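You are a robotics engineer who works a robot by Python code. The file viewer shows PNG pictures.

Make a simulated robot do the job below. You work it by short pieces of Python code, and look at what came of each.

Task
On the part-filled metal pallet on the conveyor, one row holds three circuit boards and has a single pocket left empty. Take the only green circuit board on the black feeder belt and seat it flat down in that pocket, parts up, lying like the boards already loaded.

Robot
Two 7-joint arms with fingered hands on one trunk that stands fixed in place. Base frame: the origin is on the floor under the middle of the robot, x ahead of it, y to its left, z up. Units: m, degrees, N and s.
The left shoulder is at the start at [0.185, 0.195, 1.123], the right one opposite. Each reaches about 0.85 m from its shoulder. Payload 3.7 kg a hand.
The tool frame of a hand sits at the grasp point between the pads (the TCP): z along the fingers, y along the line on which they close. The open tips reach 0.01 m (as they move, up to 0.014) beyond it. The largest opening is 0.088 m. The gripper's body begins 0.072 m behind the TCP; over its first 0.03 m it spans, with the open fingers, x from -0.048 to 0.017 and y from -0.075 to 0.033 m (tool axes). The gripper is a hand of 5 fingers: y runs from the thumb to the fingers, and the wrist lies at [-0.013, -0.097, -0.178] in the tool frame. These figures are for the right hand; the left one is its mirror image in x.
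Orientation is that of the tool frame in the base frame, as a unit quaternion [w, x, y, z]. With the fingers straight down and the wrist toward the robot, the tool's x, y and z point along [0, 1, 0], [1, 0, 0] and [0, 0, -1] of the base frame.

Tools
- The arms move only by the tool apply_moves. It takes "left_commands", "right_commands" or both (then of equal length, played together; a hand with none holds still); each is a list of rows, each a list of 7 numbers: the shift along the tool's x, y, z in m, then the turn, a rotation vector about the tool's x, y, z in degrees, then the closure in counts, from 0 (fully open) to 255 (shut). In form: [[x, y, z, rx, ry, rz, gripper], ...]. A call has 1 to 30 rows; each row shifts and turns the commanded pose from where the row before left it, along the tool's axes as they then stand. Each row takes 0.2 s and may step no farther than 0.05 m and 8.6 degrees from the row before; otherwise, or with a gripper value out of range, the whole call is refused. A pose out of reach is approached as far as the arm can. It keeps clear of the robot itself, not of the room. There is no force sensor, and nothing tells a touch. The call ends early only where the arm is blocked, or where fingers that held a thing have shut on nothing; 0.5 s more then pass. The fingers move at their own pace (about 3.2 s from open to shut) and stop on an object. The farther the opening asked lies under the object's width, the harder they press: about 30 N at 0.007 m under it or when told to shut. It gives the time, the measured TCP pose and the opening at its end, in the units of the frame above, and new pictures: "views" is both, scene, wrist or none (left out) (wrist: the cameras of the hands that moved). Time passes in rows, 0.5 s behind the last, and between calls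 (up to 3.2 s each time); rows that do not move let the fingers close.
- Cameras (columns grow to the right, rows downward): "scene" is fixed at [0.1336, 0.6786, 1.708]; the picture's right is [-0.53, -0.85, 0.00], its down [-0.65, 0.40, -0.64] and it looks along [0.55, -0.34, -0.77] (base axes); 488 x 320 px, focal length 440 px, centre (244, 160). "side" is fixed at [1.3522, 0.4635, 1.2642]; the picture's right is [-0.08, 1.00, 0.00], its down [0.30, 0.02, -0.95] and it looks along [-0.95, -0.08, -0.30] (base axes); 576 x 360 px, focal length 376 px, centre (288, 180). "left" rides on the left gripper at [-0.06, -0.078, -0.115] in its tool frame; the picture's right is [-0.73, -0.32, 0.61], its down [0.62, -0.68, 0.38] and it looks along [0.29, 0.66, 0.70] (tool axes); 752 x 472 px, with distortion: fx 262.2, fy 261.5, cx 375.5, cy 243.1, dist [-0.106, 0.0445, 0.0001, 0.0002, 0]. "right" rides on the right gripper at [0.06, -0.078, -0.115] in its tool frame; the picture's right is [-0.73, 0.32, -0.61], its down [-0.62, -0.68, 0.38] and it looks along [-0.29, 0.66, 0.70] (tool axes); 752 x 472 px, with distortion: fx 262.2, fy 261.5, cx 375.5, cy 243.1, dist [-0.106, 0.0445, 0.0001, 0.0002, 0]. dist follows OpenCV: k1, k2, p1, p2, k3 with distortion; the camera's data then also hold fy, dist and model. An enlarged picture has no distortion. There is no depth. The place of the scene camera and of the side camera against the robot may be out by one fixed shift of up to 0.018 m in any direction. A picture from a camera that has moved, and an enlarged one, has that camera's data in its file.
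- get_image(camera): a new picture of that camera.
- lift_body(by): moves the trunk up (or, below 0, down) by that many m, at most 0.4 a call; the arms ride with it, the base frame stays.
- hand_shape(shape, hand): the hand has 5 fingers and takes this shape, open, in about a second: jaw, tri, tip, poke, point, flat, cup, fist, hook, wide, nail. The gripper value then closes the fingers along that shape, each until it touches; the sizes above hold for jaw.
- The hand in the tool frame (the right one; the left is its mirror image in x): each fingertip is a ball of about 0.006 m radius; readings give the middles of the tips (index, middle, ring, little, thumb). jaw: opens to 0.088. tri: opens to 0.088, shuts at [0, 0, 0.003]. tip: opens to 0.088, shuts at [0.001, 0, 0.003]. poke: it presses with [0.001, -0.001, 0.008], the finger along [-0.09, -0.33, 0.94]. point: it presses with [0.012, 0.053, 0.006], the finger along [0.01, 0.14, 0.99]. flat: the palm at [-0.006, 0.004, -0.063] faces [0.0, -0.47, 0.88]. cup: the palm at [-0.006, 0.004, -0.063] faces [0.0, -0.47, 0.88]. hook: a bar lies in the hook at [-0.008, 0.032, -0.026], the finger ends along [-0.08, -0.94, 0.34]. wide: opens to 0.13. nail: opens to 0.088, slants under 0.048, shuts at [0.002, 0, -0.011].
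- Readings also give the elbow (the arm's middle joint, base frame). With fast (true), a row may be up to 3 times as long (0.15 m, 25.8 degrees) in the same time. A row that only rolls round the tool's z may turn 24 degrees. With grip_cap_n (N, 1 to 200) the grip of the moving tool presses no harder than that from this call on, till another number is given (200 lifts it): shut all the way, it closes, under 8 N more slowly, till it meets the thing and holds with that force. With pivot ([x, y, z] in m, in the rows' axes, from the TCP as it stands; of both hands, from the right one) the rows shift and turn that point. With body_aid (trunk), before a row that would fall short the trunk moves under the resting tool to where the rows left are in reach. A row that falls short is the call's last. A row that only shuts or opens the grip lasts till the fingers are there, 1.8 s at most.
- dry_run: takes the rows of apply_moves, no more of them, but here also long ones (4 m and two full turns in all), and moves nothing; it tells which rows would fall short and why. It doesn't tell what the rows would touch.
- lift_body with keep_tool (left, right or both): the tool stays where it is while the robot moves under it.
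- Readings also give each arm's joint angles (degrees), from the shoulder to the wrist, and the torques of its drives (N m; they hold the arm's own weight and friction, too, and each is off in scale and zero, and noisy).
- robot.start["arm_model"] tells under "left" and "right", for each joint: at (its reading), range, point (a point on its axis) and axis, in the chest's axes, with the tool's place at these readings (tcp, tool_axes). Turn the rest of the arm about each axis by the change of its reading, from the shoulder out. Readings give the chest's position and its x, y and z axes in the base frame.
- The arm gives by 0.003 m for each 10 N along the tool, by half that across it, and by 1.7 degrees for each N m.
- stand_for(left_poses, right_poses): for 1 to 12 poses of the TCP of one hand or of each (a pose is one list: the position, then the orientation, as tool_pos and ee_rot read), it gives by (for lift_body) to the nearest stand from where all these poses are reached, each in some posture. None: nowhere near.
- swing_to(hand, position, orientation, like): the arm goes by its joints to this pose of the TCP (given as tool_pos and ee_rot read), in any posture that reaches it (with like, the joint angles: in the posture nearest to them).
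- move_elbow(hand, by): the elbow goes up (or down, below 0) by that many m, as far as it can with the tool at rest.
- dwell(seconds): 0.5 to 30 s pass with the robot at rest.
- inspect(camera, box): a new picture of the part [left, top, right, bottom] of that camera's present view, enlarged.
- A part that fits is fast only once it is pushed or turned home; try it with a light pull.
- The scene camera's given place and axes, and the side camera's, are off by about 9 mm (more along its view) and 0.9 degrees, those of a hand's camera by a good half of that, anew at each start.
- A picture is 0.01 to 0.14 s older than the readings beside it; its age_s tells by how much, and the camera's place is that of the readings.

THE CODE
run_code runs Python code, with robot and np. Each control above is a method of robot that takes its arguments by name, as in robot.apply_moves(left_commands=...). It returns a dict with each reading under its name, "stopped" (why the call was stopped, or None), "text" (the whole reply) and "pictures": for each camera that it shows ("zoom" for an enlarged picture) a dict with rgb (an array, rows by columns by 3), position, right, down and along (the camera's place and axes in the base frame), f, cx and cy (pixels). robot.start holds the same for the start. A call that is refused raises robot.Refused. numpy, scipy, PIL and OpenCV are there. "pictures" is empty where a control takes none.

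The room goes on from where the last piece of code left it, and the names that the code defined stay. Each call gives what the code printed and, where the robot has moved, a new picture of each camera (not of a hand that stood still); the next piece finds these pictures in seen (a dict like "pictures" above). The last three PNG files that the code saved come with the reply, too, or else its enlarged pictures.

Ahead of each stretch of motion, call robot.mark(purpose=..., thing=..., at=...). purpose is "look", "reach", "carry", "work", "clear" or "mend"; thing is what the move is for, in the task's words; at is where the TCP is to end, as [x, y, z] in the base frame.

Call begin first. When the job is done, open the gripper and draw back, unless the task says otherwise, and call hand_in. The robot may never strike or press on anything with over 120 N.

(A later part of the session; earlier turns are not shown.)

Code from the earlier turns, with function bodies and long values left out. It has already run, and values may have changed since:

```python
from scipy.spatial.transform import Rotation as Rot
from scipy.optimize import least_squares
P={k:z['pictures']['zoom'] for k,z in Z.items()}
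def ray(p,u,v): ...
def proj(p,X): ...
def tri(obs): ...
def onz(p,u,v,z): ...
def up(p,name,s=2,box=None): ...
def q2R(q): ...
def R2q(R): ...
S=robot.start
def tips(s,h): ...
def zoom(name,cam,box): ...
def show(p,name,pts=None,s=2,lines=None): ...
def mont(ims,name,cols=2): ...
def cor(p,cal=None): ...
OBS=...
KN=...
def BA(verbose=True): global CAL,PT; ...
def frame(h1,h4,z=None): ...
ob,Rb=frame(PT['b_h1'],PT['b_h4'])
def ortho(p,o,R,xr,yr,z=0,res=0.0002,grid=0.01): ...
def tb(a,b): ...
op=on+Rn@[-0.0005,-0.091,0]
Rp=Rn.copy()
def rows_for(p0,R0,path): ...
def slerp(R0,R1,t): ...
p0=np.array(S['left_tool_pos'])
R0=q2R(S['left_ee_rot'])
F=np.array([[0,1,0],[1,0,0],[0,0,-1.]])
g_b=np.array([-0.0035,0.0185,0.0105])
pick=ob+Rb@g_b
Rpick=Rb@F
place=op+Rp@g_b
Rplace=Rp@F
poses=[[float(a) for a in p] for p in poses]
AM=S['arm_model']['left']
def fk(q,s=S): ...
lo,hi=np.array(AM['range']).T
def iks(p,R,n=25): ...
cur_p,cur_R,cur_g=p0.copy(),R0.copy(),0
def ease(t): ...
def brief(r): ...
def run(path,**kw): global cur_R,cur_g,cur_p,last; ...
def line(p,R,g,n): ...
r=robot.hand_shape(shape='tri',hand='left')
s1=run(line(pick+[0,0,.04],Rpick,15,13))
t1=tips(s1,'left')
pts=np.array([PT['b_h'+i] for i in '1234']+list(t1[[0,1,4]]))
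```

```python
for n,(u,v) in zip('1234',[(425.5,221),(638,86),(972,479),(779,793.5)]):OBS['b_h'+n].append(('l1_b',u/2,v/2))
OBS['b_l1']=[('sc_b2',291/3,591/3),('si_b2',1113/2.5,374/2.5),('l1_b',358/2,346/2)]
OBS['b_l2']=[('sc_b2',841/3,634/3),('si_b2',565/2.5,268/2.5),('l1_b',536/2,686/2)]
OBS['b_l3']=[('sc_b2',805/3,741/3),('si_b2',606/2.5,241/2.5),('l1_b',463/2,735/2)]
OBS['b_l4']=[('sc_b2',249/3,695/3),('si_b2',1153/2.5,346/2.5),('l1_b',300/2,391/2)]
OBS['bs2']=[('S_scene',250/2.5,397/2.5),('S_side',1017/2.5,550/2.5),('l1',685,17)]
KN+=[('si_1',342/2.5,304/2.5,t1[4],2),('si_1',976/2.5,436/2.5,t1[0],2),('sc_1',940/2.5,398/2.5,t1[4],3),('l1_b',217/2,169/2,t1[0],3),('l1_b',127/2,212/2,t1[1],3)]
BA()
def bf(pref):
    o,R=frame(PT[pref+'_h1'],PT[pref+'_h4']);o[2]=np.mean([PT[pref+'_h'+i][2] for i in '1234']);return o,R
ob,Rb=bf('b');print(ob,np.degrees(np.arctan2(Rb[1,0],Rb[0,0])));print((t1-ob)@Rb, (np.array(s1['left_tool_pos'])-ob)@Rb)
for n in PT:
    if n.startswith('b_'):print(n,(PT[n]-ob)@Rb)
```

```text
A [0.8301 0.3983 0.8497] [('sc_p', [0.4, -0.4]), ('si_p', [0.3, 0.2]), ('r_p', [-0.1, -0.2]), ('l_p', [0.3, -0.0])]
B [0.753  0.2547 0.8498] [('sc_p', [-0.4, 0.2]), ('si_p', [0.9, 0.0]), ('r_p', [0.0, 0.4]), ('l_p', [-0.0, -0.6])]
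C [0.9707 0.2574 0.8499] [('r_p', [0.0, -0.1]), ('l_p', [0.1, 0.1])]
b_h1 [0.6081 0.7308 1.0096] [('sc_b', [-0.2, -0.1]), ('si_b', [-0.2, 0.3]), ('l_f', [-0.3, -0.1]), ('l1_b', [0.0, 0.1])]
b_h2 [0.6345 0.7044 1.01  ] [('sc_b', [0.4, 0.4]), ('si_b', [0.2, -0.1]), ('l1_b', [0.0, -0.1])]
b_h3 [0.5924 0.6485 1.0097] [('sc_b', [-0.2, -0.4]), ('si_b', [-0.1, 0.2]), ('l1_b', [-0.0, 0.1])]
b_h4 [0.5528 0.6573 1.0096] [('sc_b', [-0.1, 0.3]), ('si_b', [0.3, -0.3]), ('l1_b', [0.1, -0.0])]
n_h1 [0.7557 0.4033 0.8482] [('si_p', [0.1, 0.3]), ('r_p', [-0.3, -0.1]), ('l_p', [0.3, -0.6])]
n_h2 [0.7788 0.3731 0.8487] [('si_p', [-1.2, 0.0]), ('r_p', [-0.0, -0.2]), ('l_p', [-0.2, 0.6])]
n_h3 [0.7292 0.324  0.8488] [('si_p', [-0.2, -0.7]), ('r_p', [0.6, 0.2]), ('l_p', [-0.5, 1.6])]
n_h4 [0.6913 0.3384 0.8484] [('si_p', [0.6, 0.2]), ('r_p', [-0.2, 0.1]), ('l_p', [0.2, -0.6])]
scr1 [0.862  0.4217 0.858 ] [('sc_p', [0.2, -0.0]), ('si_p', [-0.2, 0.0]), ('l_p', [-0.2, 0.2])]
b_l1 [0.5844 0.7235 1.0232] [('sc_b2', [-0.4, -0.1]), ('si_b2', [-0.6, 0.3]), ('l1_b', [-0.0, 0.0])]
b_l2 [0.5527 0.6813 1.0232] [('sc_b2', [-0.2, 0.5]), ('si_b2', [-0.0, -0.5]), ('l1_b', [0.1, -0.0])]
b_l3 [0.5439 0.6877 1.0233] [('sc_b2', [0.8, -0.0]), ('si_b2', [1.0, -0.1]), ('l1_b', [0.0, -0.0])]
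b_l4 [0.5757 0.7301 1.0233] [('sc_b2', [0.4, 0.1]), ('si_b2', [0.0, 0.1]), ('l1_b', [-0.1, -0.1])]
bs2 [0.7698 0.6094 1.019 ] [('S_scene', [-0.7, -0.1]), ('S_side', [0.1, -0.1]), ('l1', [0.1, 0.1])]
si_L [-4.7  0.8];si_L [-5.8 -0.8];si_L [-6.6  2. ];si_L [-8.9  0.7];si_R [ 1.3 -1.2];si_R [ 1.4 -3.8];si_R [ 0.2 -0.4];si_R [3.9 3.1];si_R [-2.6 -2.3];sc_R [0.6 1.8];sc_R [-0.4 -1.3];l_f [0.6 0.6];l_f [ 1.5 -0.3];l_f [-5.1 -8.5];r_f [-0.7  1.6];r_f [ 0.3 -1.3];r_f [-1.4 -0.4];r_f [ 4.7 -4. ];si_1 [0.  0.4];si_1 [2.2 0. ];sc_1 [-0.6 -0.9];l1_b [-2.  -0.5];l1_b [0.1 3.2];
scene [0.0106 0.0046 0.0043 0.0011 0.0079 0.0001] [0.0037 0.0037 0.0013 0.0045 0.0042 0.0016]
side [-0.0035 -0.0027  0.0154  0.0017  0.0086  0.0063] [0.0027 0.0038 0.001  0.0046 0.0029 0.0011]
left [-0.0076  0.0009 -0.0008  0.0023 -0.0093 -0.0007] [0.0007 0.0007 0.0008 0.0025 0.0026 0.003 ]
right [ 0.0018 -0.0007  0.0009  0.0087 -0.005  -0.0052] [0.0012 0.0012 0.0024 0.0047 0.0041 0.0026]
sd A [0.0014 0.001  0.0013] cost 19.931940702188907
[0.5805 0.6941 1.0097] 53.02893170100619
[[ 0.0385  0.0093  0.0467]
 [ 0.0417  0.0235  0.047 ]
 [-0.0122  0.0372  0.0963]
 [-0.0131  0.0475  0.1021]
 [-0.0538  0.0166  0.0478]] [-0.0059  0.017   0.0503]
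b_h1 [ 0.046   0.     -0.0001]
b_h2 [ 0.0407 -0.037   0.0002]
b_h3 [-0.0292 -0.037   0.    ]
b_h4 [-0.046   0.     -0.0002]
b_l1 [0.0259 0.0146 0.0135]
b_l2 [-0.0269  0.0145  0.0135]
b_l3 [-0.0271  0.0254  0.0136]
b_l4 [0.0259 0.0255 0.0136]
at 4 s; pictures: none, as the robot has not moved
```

```python
BM={n[2:]:(PT[n]-ob)@Rb for n in PT if n.startswith('b_')}
for i in '1234':BM['h'+i][2]=0
g_b=np.array([-0.0029,0.0203,0.0113]);pick=ob+Rb@g_b
d=pick-np.array(s1['left_tool_pos']);print(d)
robot.mark(purpose='reach',thing='green circuit board on the feeder belt',at=[float(a) for a in pick])
path=[(cur_p+np.r_[d[:2]*a,d[2]*b],cur_R,15) for a,b in[(.4,.15),(.8,.42),(1,.7),(1,.9),(1,1)]]
s2=run(path)
zoom('l2_b','left',[350,190,620,440]);zoom('si_2','side',[385,150,481,210]);zoom('sc_2','scene',[45,225,135,285])
t2=tips(s2,'left');print((t2-ob)@Rb)
pts=np.array([PT['b_h'+i] for i in '1234']+list(t2[[0,1,4]]))
show(cor('l2_b'),'a.png',pts,2);show(cor('si_2'),'b.png',pts,2.5);show(cor('sc_2'),'c.png',pts,2.5)
```

```text
[-0.0008  0.0043 -0.039 ]
stopped None
clock 5.2
left_tool_pos [0.5609, 0.7025, 1.0203]
left_ee_rot [0.001, 0.317, 0.948, 0.001]
left_width 0.0815
left_shape tri
left_fingertips [[-0.0077, 0.0444, 0.0037], [0.0065, 0.0476, 0.0034], [0.0201, -0.0062, -0.0461], [0.0304, -0.0071, -0.0519], [-0.0004, -0.0479, 0.0024]]
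left_joint angles [-1.0, 89.1, 42.9, 76.5, 62.7, -74.6, 38.7]
left_joint torques [8.13, 17.11, 7.45, 1.26, -0.4, 0.53, -0.1]
left_elbow [0.2115, 0.5298, 1.1241]
left joints allow a turn about the tool's z of [80.0, -90.0]
chest position [0.1678, 0.0001, 1.1324]
err [-0.0005  0.0004 -0.0004] [-0.145  -0.0725  0.1239]
[[ 0.0394  0.013   0.007 ]
 [ 0.0426  0.0272  0.0073]
 [-0.0113  0.0409  0.0566]
 [-0.0122  0.0512  0.0624]
 [-0.0529  0.0203  0.0081]]
at 5 s; pictures: scene, left, side, a.png, b.png, c.png
```

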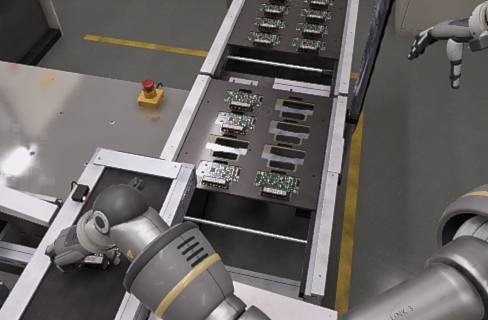

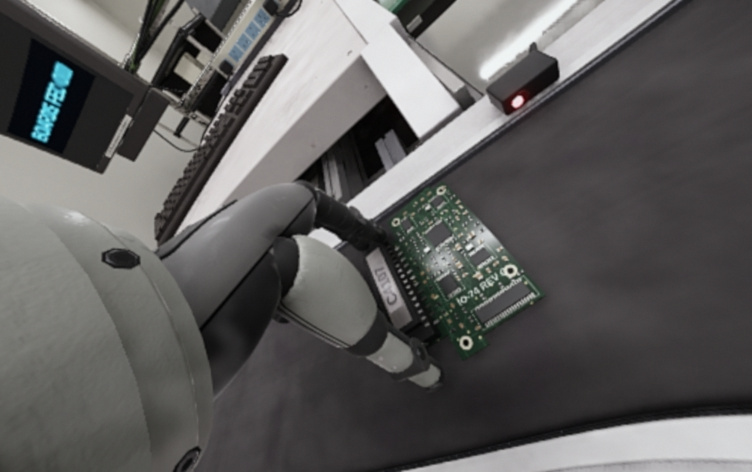

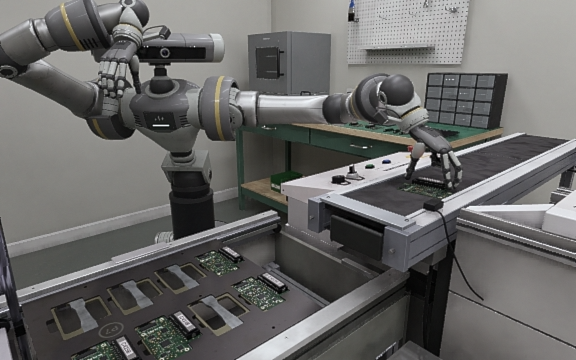

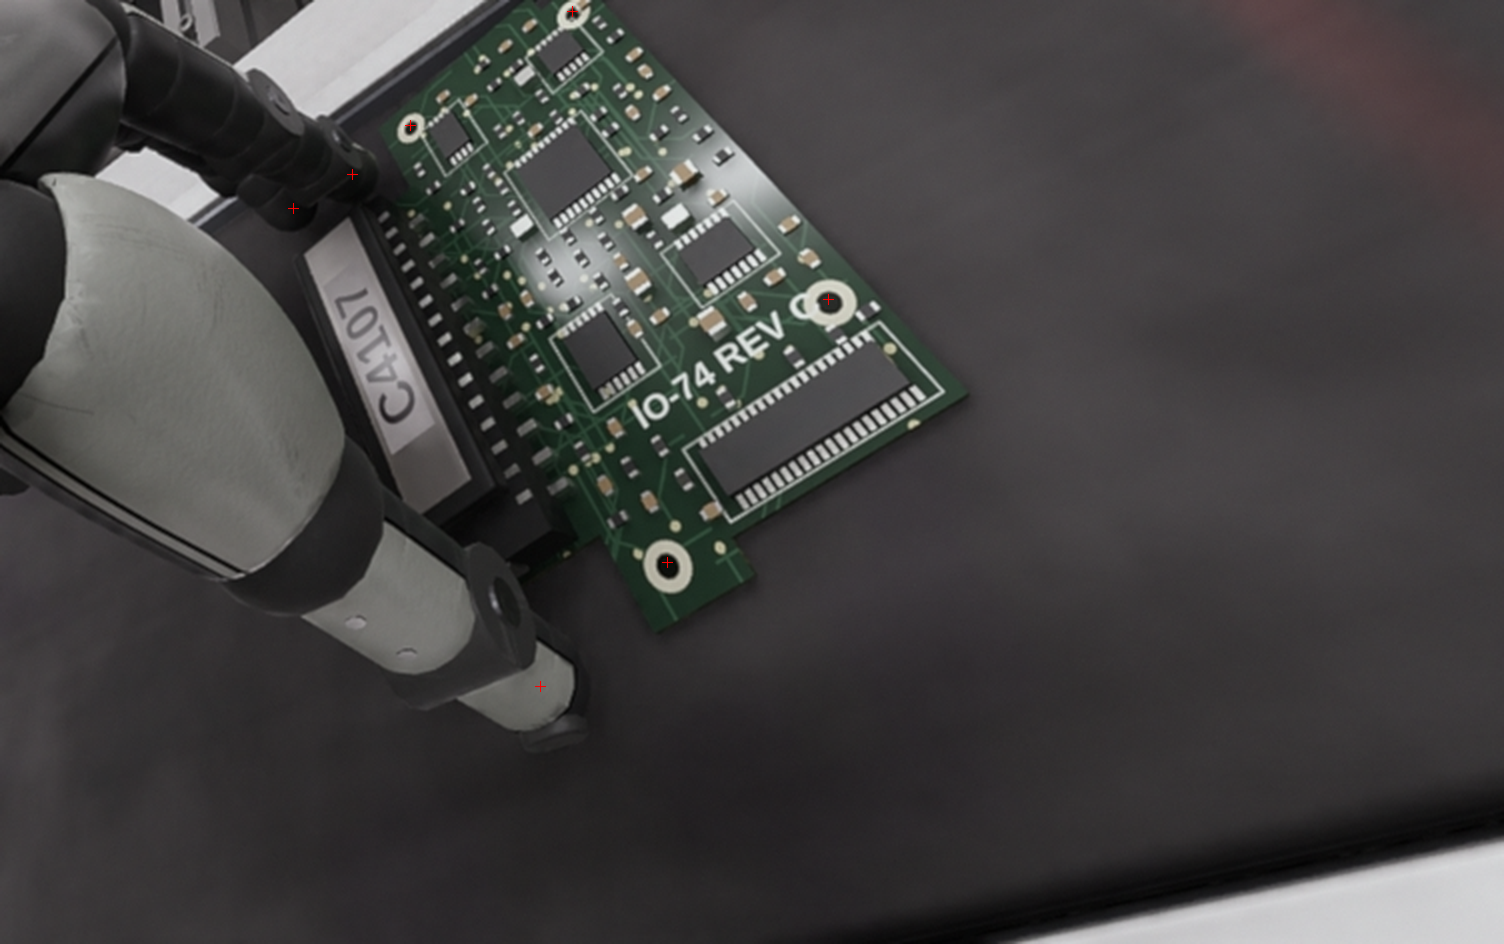

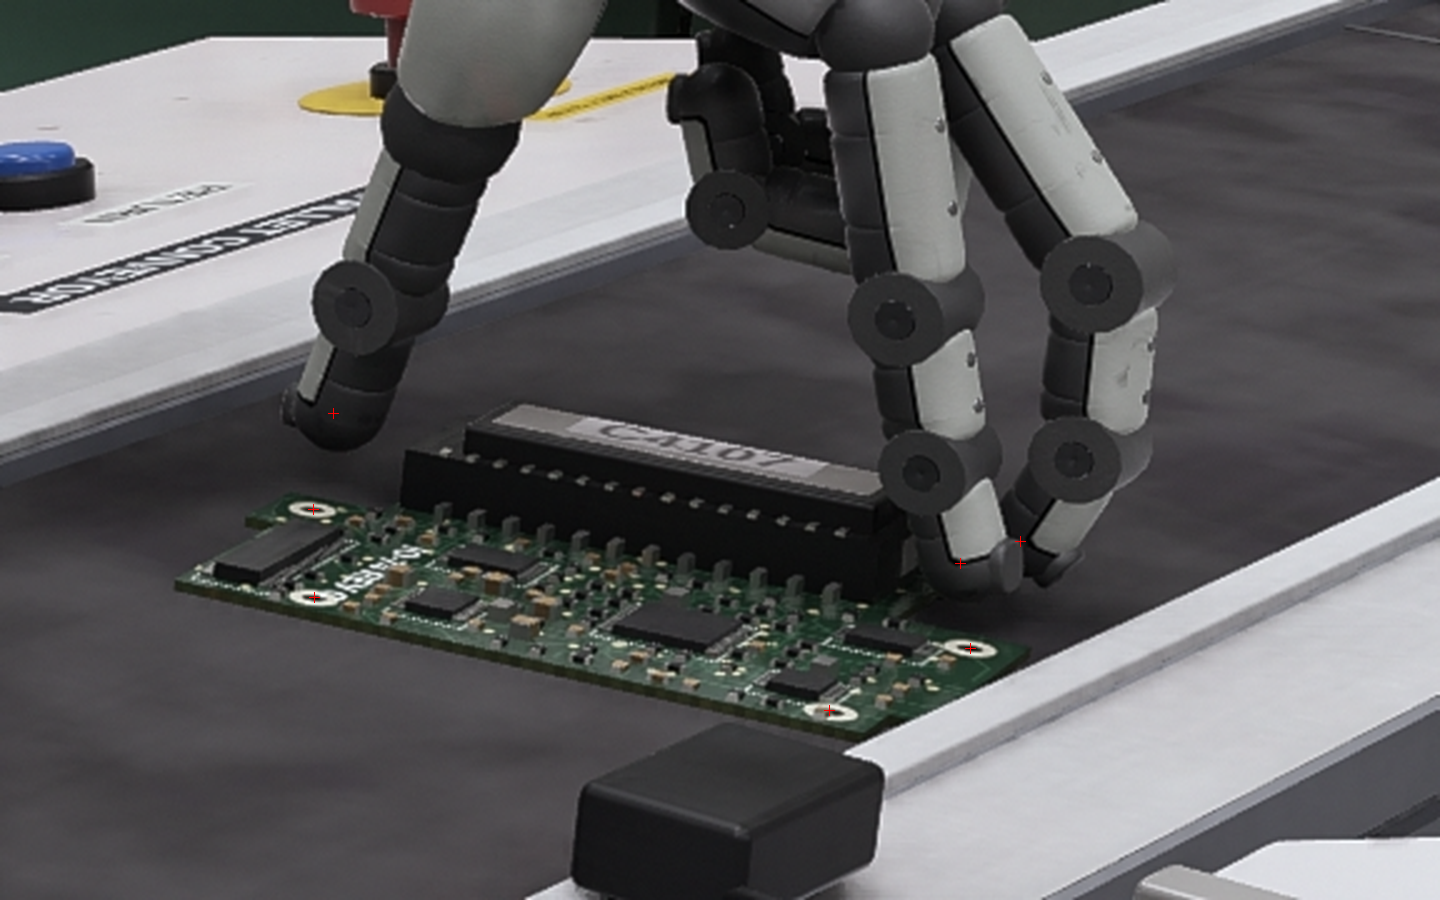

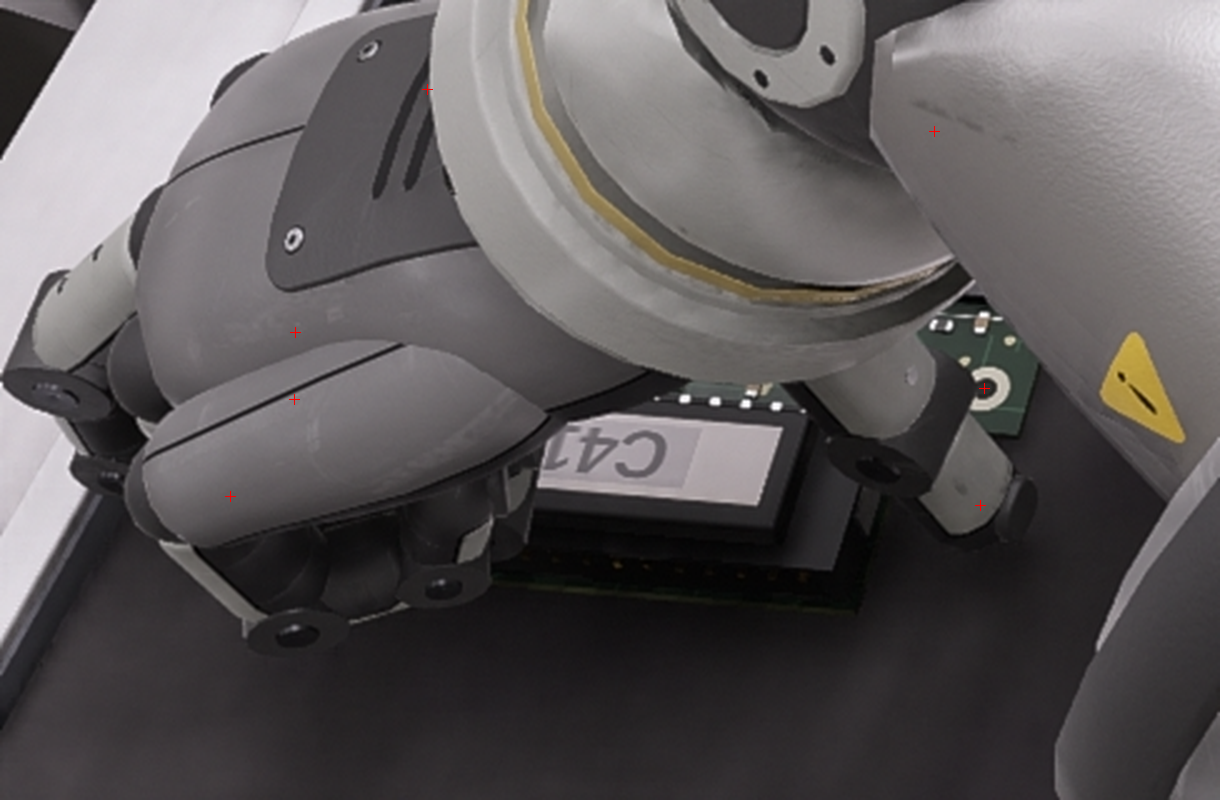

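```python
s3=run([(cur_p,cur_R,255)],grip_cap_n=10)
zoom('l3_b','left',[360,175,570,375]);zoom('si_3','side',[385,150,481,210])
t3=tips(s3,'left');print((t3-ob)@Rb)
pts=np.array([PT['b_h'+i] for i in '1234']+list(t3[[0,1,4]]))
show(cor('l3_b'),'a.png',pts,2);show(cor('si_3'),'b.png',pts,2.5)
```

```text
stopped None
clock 6.9
left_tool_pos [0.5607, 0.7023, 1.0206]
left_ee_rot [0.001, 0.318, 0.948, 0.001]
left_width 0.0655
left_shape tri
left_fingertips [[-0.0068, 0.0425, 0.0044], [0.0065, 0.0394, 0.0033], [0.0204, -0.006, -0.0495], [0.0304, -0.0077, -0.0548], [0.0, -0.0347, 0.0032]]
left_joint angles [-1.0, 89.0, 43.0, 76.5, 62.7, -74.6, 38.6]
left_joint torques [8.81, 16.91, 7.62, 1.0, -0.4, 0.63, -0.08]
left_elbow [0.2115, 0.5298, 1.1241]
left joints allow a turn about the tool's z of [80.0, -90.0]
chest position [0.1677, 0.0, 1.1324]
err [-0.0007  0.0002 -0.0001] [-0.145  -0.0725  0.2326]
[[ 0.0372  0.0138  0.0066]
 [ 0.0341  0.0272  0.0077]
 [-0.0114  0.0412  0.0603]
 [-0.0131  0.0512  0.0656]
 [-0.04    0.0208  0.0076]]
at 7 s; pictures: scene, left, side, a.png, b.png
```

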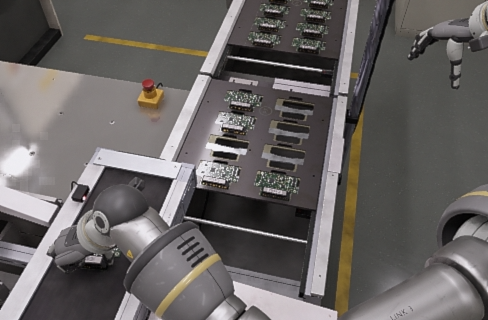

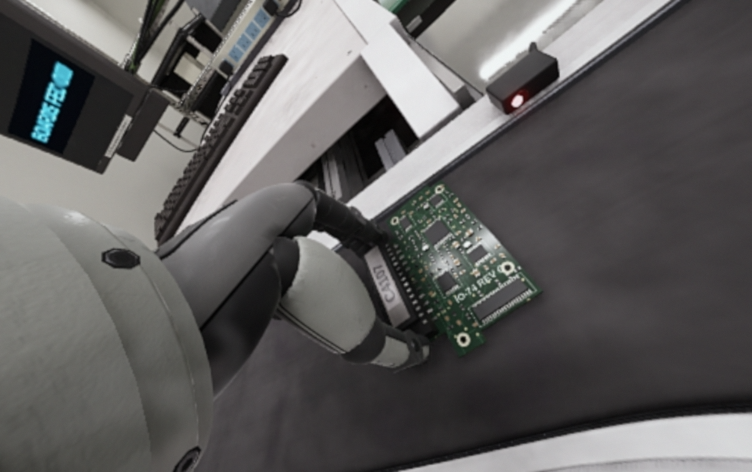

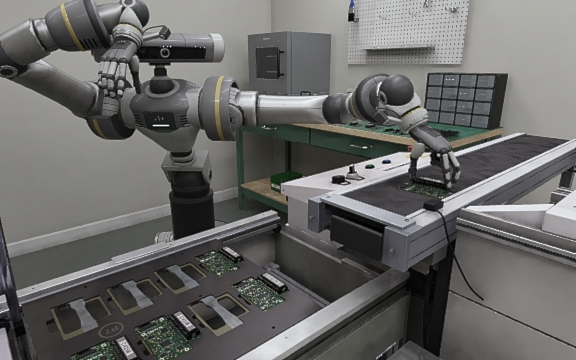

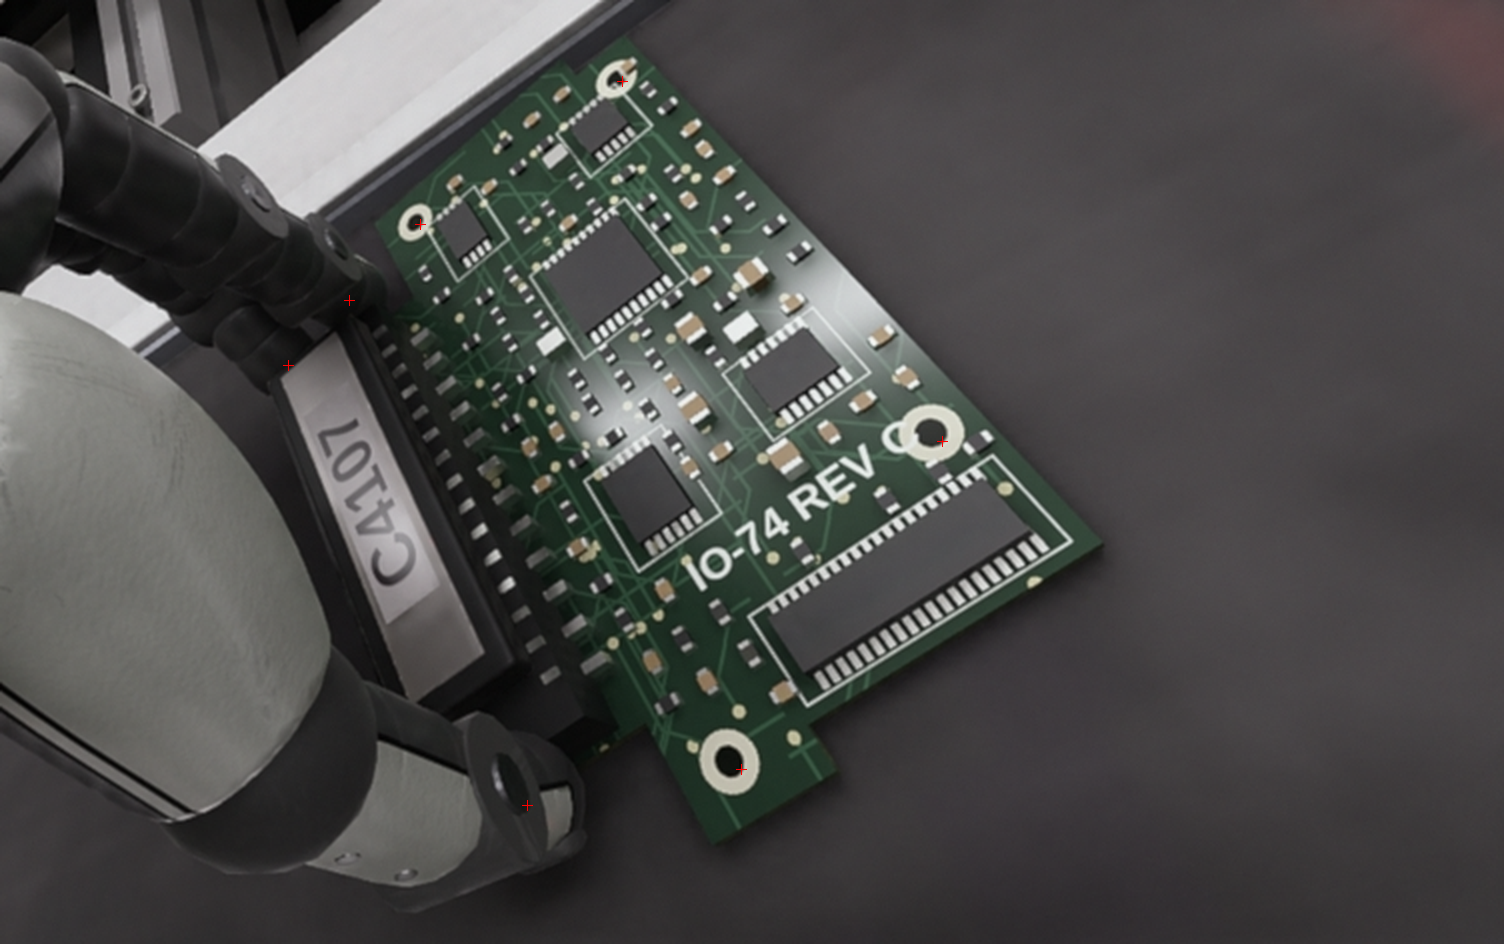

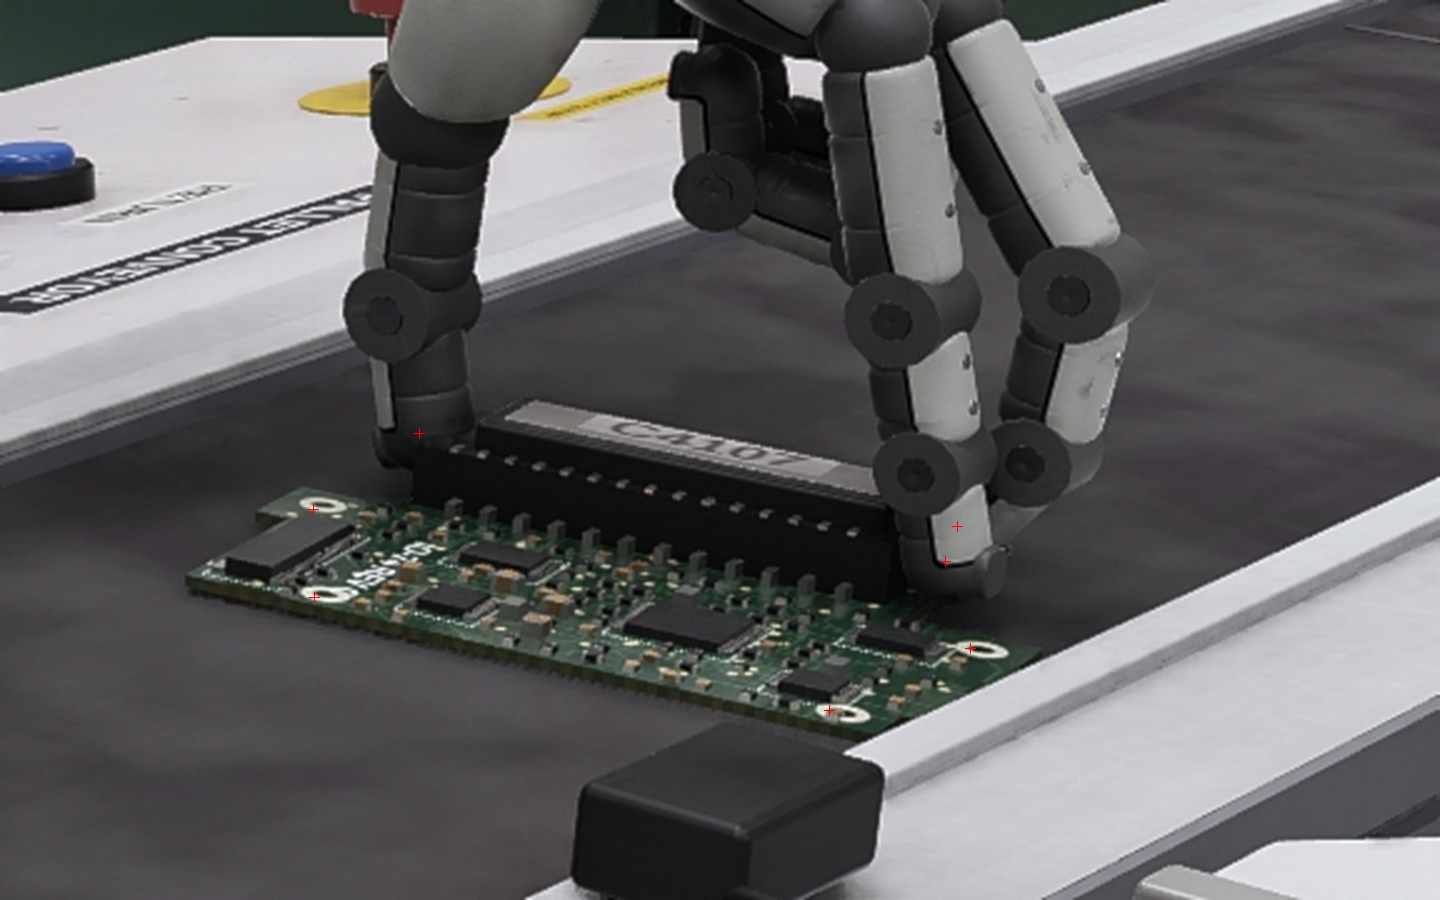

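```python
on,Rn=bf('n');op=on+Rn@[-0.0005,-0.0915,0];Rp=Rn.copy();place=op+Rp@g_b
robot.mark(purpose='carry',thing='green circuit board to the empty pocket',at=[float(a) for a in place])
path=[(cur_p+Rb@[x,y,z],cur_R,255) for x,y,z in[(-.001,0,.004),(-.003,0,.013),(-.005,-.002,.027),(-.008,-.007,.041),(-.011,-.014,.05)]]
s4=run(path)
from scipy.ndimage import map_coordinates
from scipy.optimize import minimize
def ring(p,X,R,search=0.003):
    g=np.asarray(p['rgb']).astype(float).mean(2)
    an=np.linspace(0,2*np.pi,40,endpoint=False);c=np.stack([np.cos(an),np.sin(an),an*0],1)
    offs=np.concatenate([c*r for r in(.0010,.0018,.0026,.0036)])@R.T
    def sc(d):
        uv=proj(p,X+R@[d[0],d[1],0]+offs)-0.5
        v=map_coordinates(g,[uv[:,1],uv[:,0]],order=1).reshape(4,-1).mean(1)
        return -(v[1]+v[2]-v[0]-v[3])
    gs=np.arange(-search,search+1e-9,0.0004)
    b=min(((sc((a,c_)),a,c_) for a in gs for c_ in gs))
    o=minimize(lambda d:sc(d/1000),np.array(b[1:])*1000,method='Nelder-Mead',options=dict(xatol=.005,initial_simplex=np.array(b[1:])*1000+np.array([[0,0],[.2,0],[0,.2]])))
    return proj(p,X+R@[o.x[0]/1000,o.x[1]/1000,0])[0],-o.fun
def pnp(obs,o,R):
    def f(x):
        R2=R@Rot.from_rotvec(x[3:]).as_matrix();return np.concatenate([proj(p,o+x[:3]+R2@m)[0]-uv for p,m,uv in obs])
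    r=least_squares(f,np.zeros(6),x_scale=.01);return o+r.x[:3],R@Rot.from_rotvec(r.x[3:]).as_matrix(),r.fun.round(2)
def eul(R):return Rot.from_matrix(R).as_euler('ZYX',degrees=True)
def board(ps,o,R,search=.003):
    obs=[]
    for p in ps:
        for i in '1234':
            uv,s=ring(p,o+R@BM['h'+i],R,search);print(i,uv,round(s))
            obs.append((p,BM['h'+i],uv))
    return pnp(obs,o,R)
def tool(s):return np.array(s['left_tool_pos']),q2R(s['left_ee_rot'])
for k in['l1_b','l2_b','l3_b']:
    o,R,e=board([cor(k)],ob,Rb);print(k,o,eul(R),e)
zoom('l4_b','left',[360,175,570,375]);zoom('si_4','side',[375,130,471,190])
o4,R4,e=board([cor('l4_b')],o+tool(s4)[0]-tool(s3)[0],R,.005);print(o4,eul(R4),e)
print('tcp in board',(tool(s3)[0]-o)@R,(tool(s4)[0]-o4)@R4)
pts=np.array([o4+R4@m for m in BM.values()])
show(cor('l4_b'),'a.png',pts,2);show(cor('si_4'),'b.png',pts,2.5)
```

```text
stopped None
clock 8.4
left_tool_pos [0.5663, 0.6862, 1.0702]
left_ee_rot [0.0, 0.318, 0.948, 0.001]
left_width 0.0653
left_shape tri
left_fingertips [[-0.0068, 0.0425, 0.0044], [0.0065, 0.0394, 0.0033], [0.0206, -0.0048, -0.0545], [0.031, -0.0053, -0.0589], [0.0, -0.0347, 0.0032]]
left_joint angles [1.8, 92.7, 44.7, 77.0, 64.2, -80.4, 39.1]
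left_joint torques [9.34, 18.07, 7.68, 0.68, -0.3, 0.42, -0.13]
left_elbow [0.2194, 0.5243, 1.1454]
left joints allow a turn about the tool's z of [80.0, -90.0]
chest position [0.1678, 0.0001, 1.1324]
err [ 0.0003  0.0014 -0.0005] [-0.1087  0.0362  0.2326]
1 [212.5903 110.6083] 250
2 [318.5071  43.4513] 218
3 [485.846  239.2919] 291
4 [389.2016 396.7052] 322
l1_b [0.5804 0.6941 1.0098] [53.1104  0.0615 -0.1721] [-0.22  0.18  0.32 -0.16 -0.18  0.    0.1  -0.01]
1 [205.4988  64.1808] 239
2 [286.365    7.3166] 231
3 [414.904  151.4344] 269
4 [333.8796 283.1284] 290
l2_b [0.58   0.6938 1.0096] [53.1451  0.1189 -0.0908] [-0.12  0.05  0.19 -0.05 -0.13 -0.03  0.07  0.03]
1 [207.5786 111.2778] 273
2 [307.5619  40.1578] 230
3 [465.544  216.4538] 267
4 [364.614  380.5951] 309
l3_b [0.5806 0.695  1.0104] [53.2177  0.6118 -0.094 ] [-0.24  0.13  0.34 -0.12 -0.21 -0.03  0.12  0.03]
1 [208.0068 113.4066] 302
2 [309.2023  44.4131] 248
3 [467.7114 216.856 ] 283
4 [367.702  379.0537] 333
[0.5865 0.6778 1.0588] [53.8412  0.7944  1.8916] [-0.15  0.1   0.2  -0.09 -0.11 -0.    0.06 -0.  ]
tcp in board [-0.0062  0.0203  0.0101] [-0.0053  0.0216  0.0106]
at 8 s; pictures: scene, left, side, a.png, b.png
```

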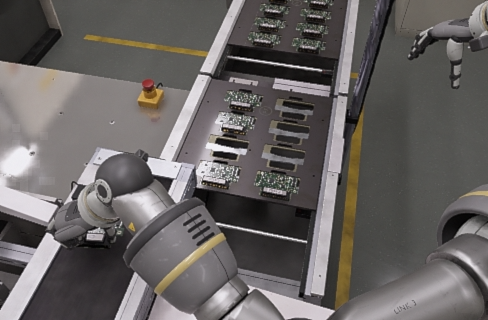

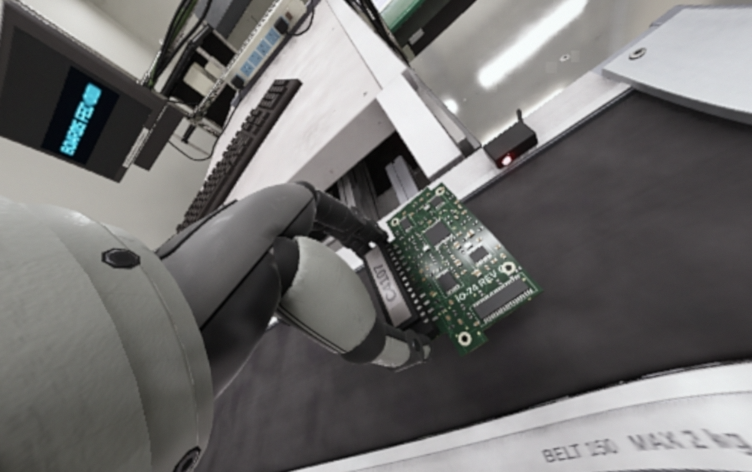

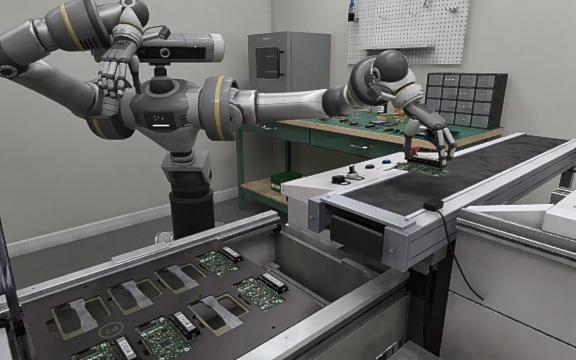

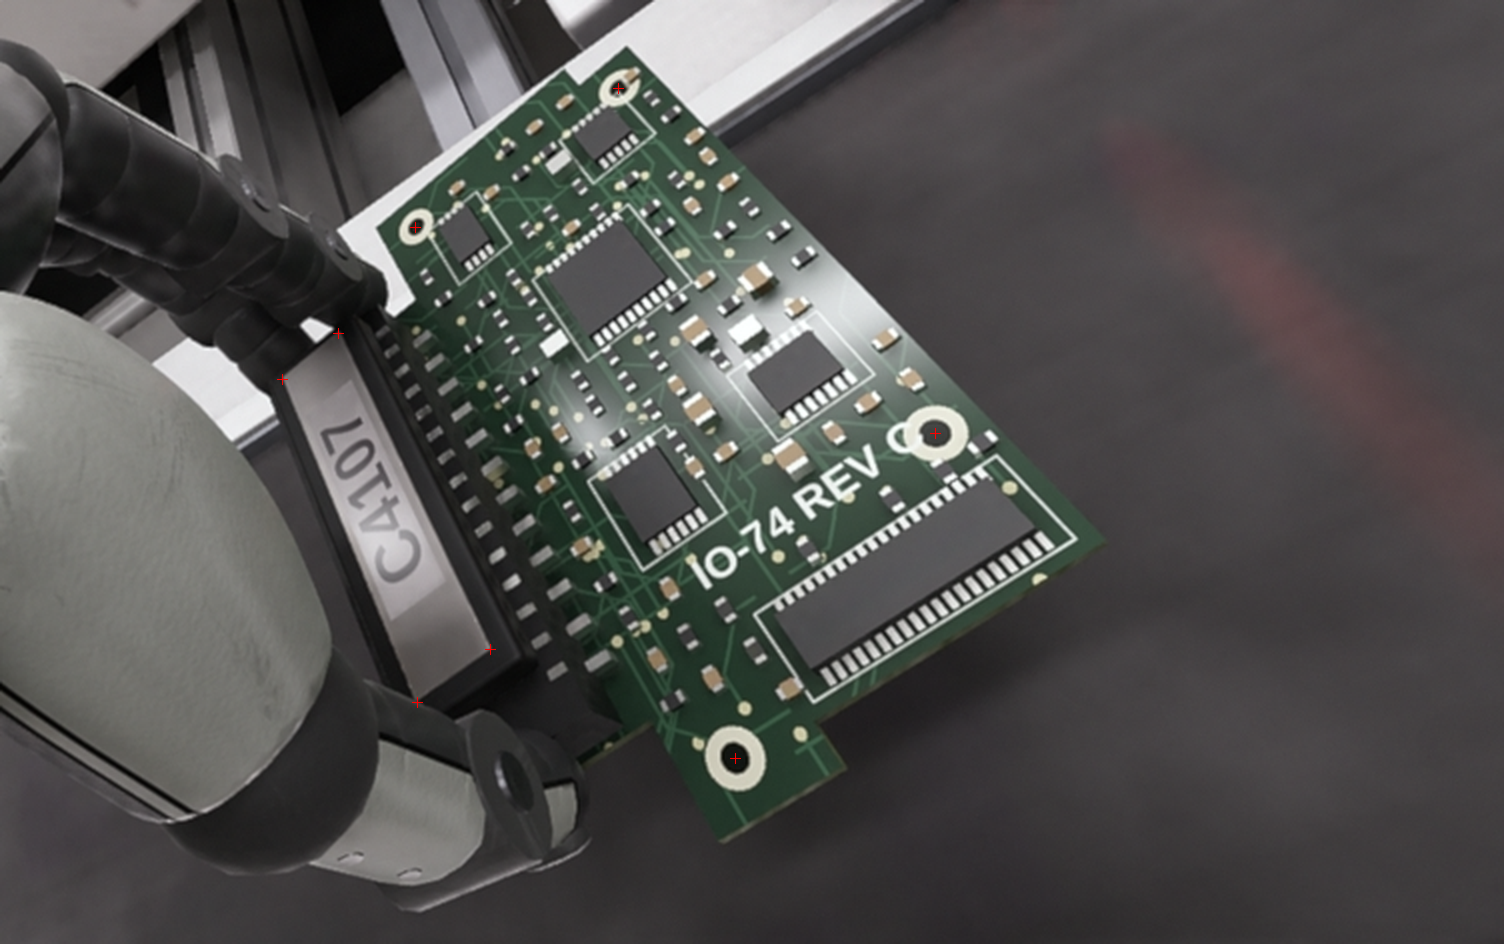

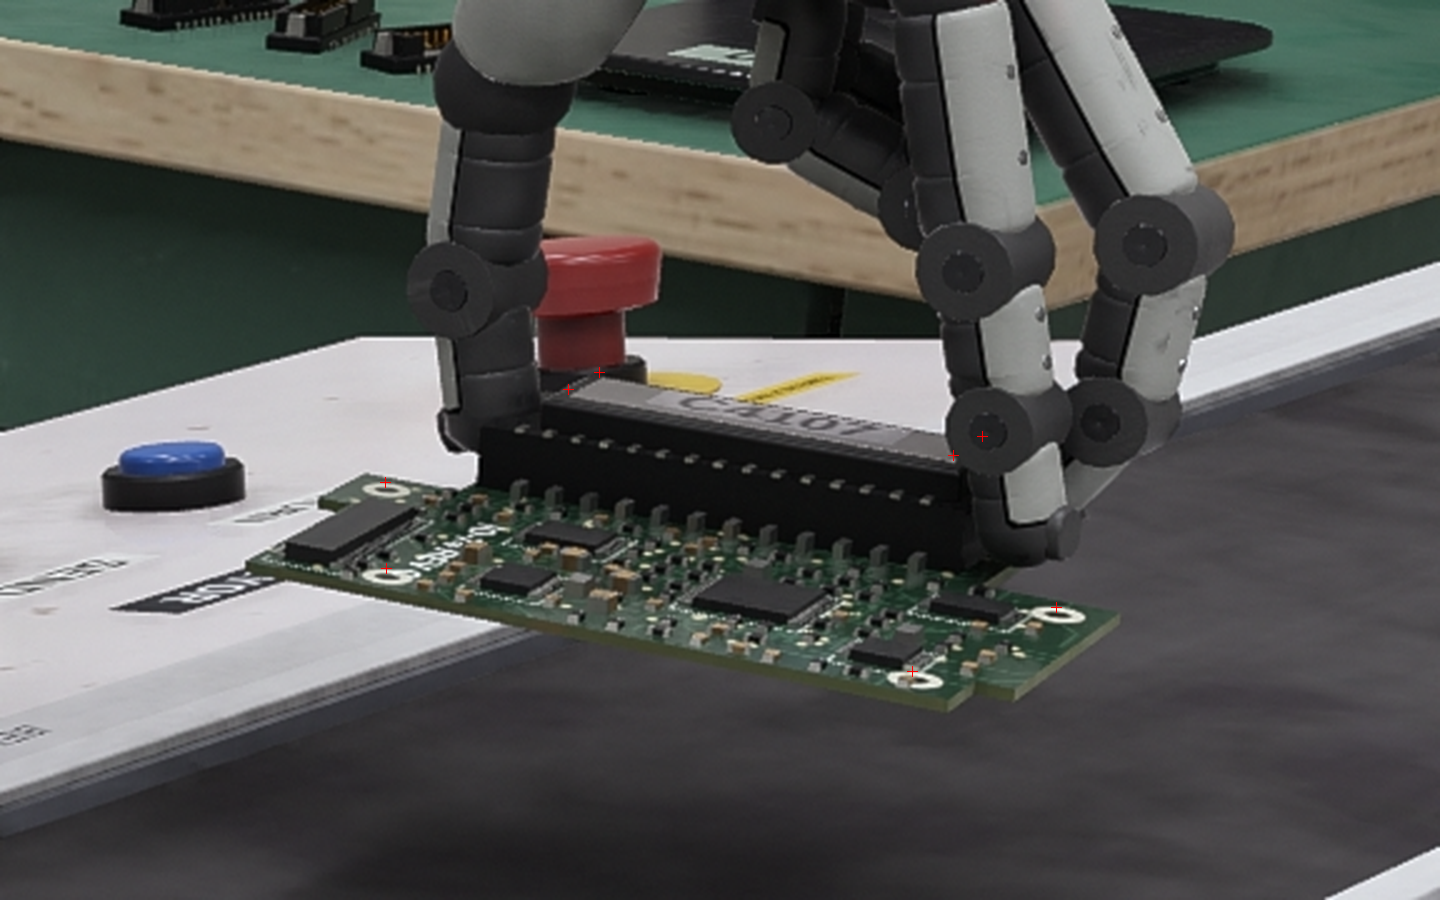

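```python
def tool_for(s,o,R,og,Rg):
    tp,tR=tool(s);D=Rg@R.T
    return og+D@(tp-o),D@tR
hp,hR=tool_for(s4,o4,R4,op+[0,0,.028],Rp)
a=cur_p.copy();dirh=(hp-a)*[1,1,0];Lh=np.linalg.norm(dirh);dirh/=Lh
corner=np.r_[hp[:2],a[2]+.005]
t=np.linspace(0,1,200)[:,None]
A_=corner-dirh*.15;B_=hp+[0,0,.03]
poly=np.concatenate([a+(A_-a)*t,(1-t)**2*A_+2*t*(1-t)*corner+t*t*B_,B_+(hp-B_)*t])
sl=np.r_[0,np.cumsum(np.linalg.norm(np.diff(poly,axis=0),axis=1))]
n=21;path=[]
for u in ease(np.arange(1,n+1)/n):
    p=np.array([np.interp(u*sl[-1],sl,poly[:,i]) for i in range(3)]);path.append((p,slerp(cur_R,hR,u),255))
print(np.array([[ (p[:2]-[.66,.449])@[.77,-.64],p[2]] for p,_,_ in path]).T)
r=robot.dry_run(left_commands=rows_for(cur_p,cur_R,path));print(r['text'])
if r['text'].startswith('every row'):
    s5=run(path)
```

```text
[[-0.22   -0.2103 -0.1949 -0.1746 -0.1499 -0.1216 -0.0903 -0.0567 -0.0214  0.0149  0.0515  0.087   0.1184  0.1421  0.1567  0.1642  0.1674  0.1681  0.1681
   0.1681  0.1681]
 [ 1.0707  1.0709  1.0712  1.0716  1.0721  1.0727  1.0733  1.074   1.0747  1.0754  1.0745  1.0667  1.0498  1.0244  0.9948  0.9656  0.9394  0.9176  0.9011
   0.8907  0.8871]]
every row is in reach
left fingertips at the last pose, as now bent (base frame): [[0.805, 0.343, 0.883], [0.793, 0.351, 0.885], [0.75, 0.331, 0.942], [0.743, 0.338, 0.945], [0.745, 0.294, 0.884]]
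stopped stopped in row 4 (left hand): the held thing left the tool; the commanded pose is now the measured one
clock 9.4
left_tool_pos [0.5851, 0.6549, 1.0718]
left_ee_rot [-0.001, 0.322, 0.947, 0.003]
left_width 0.0476
left_shape tri
left_fingertips [[-0.0068, 0.0418, 0.0039], [0.0072, 0.0275, 0.0027], [0.0204, -0.0061, -0.05], [0.031, -0.0057, -0.0547], [0.0002, -0.0229, 0.0031]]
left_joint angles [0.8, 94.9, 43.4, 81.0, 65.2, -80.8, 44.6]
left_joint torques [9.04, 16.06, 7.49, 0.0, -0.34, 0.52, -0.16]
left_elbow [0.2254, 0.5222, 1.1575]
left joints allow a turn about the tool's z of [90.0, -100.0]
chest position [0.1679, -0.0002, 1.1324]
err [-0.1839  0.3374  0.1847] [ 0.5278  2.145  -8.1807]
at 10 s; pictures: scene, left, side
```

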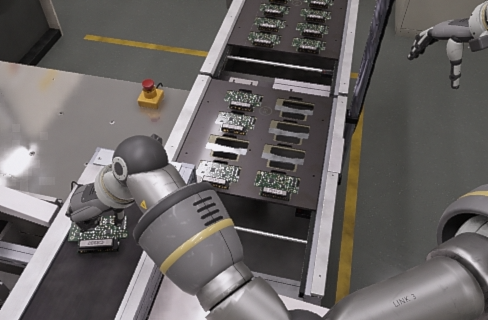

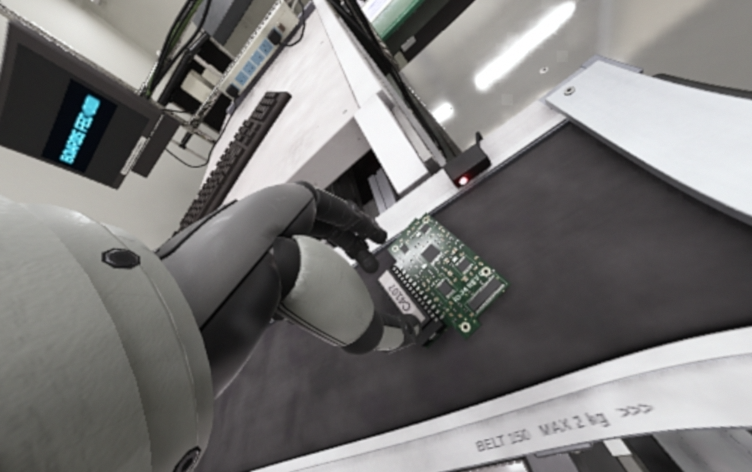

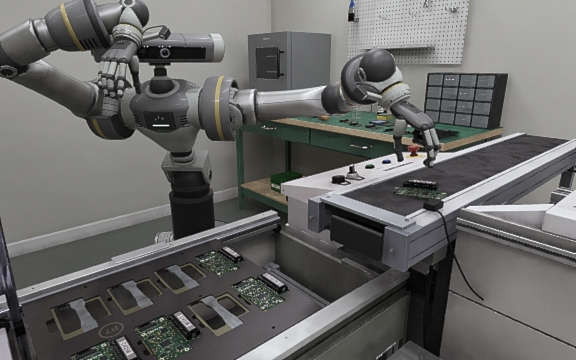

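```python
cur_p,cur_R=tool(s5)
zoom('l5_b','left',[345,195,545,365]);zoom('si_5','side',[375,145,471,205]);zoom('sc_5','scene',[60,205,141,258])
def gam(p,g=0.5):
    q=dict(p);q['rgb']=(255*(np.asarray(p['rgb'])/255.)**g).astype(np.uint8);return q
t5=tips(s5,'left')[[0,1,4]]
show(gam(cor('l5_b'),.7),'a.png',t5,2)
mont([show(gam(cor('si_5'),.7),None,t5,2),show(gam(cor('sc_5'),.7),None,t5,2)],'b.png',1)
t4=tips(s4,'left')
mont([show(gam(cor('l3_b')),None,t3[[0,1,4]],5).crop((350,400,1100,1100)),show(gam(cor('l4_b')),None,t4[[0,1,4]],5).crop((350,400,1100,1100)),
 show(gam(cor('si_4')),None,t4[[0,1,4]],6).crop((850,700,1600,1300)),show(gam(cor('si_4')),None,t4[[0,1,4]],6).crop((2150,900,2900,1500))],'c.png')
```

```text
at 11 s; pictures: a.png, b.png, c.png
```

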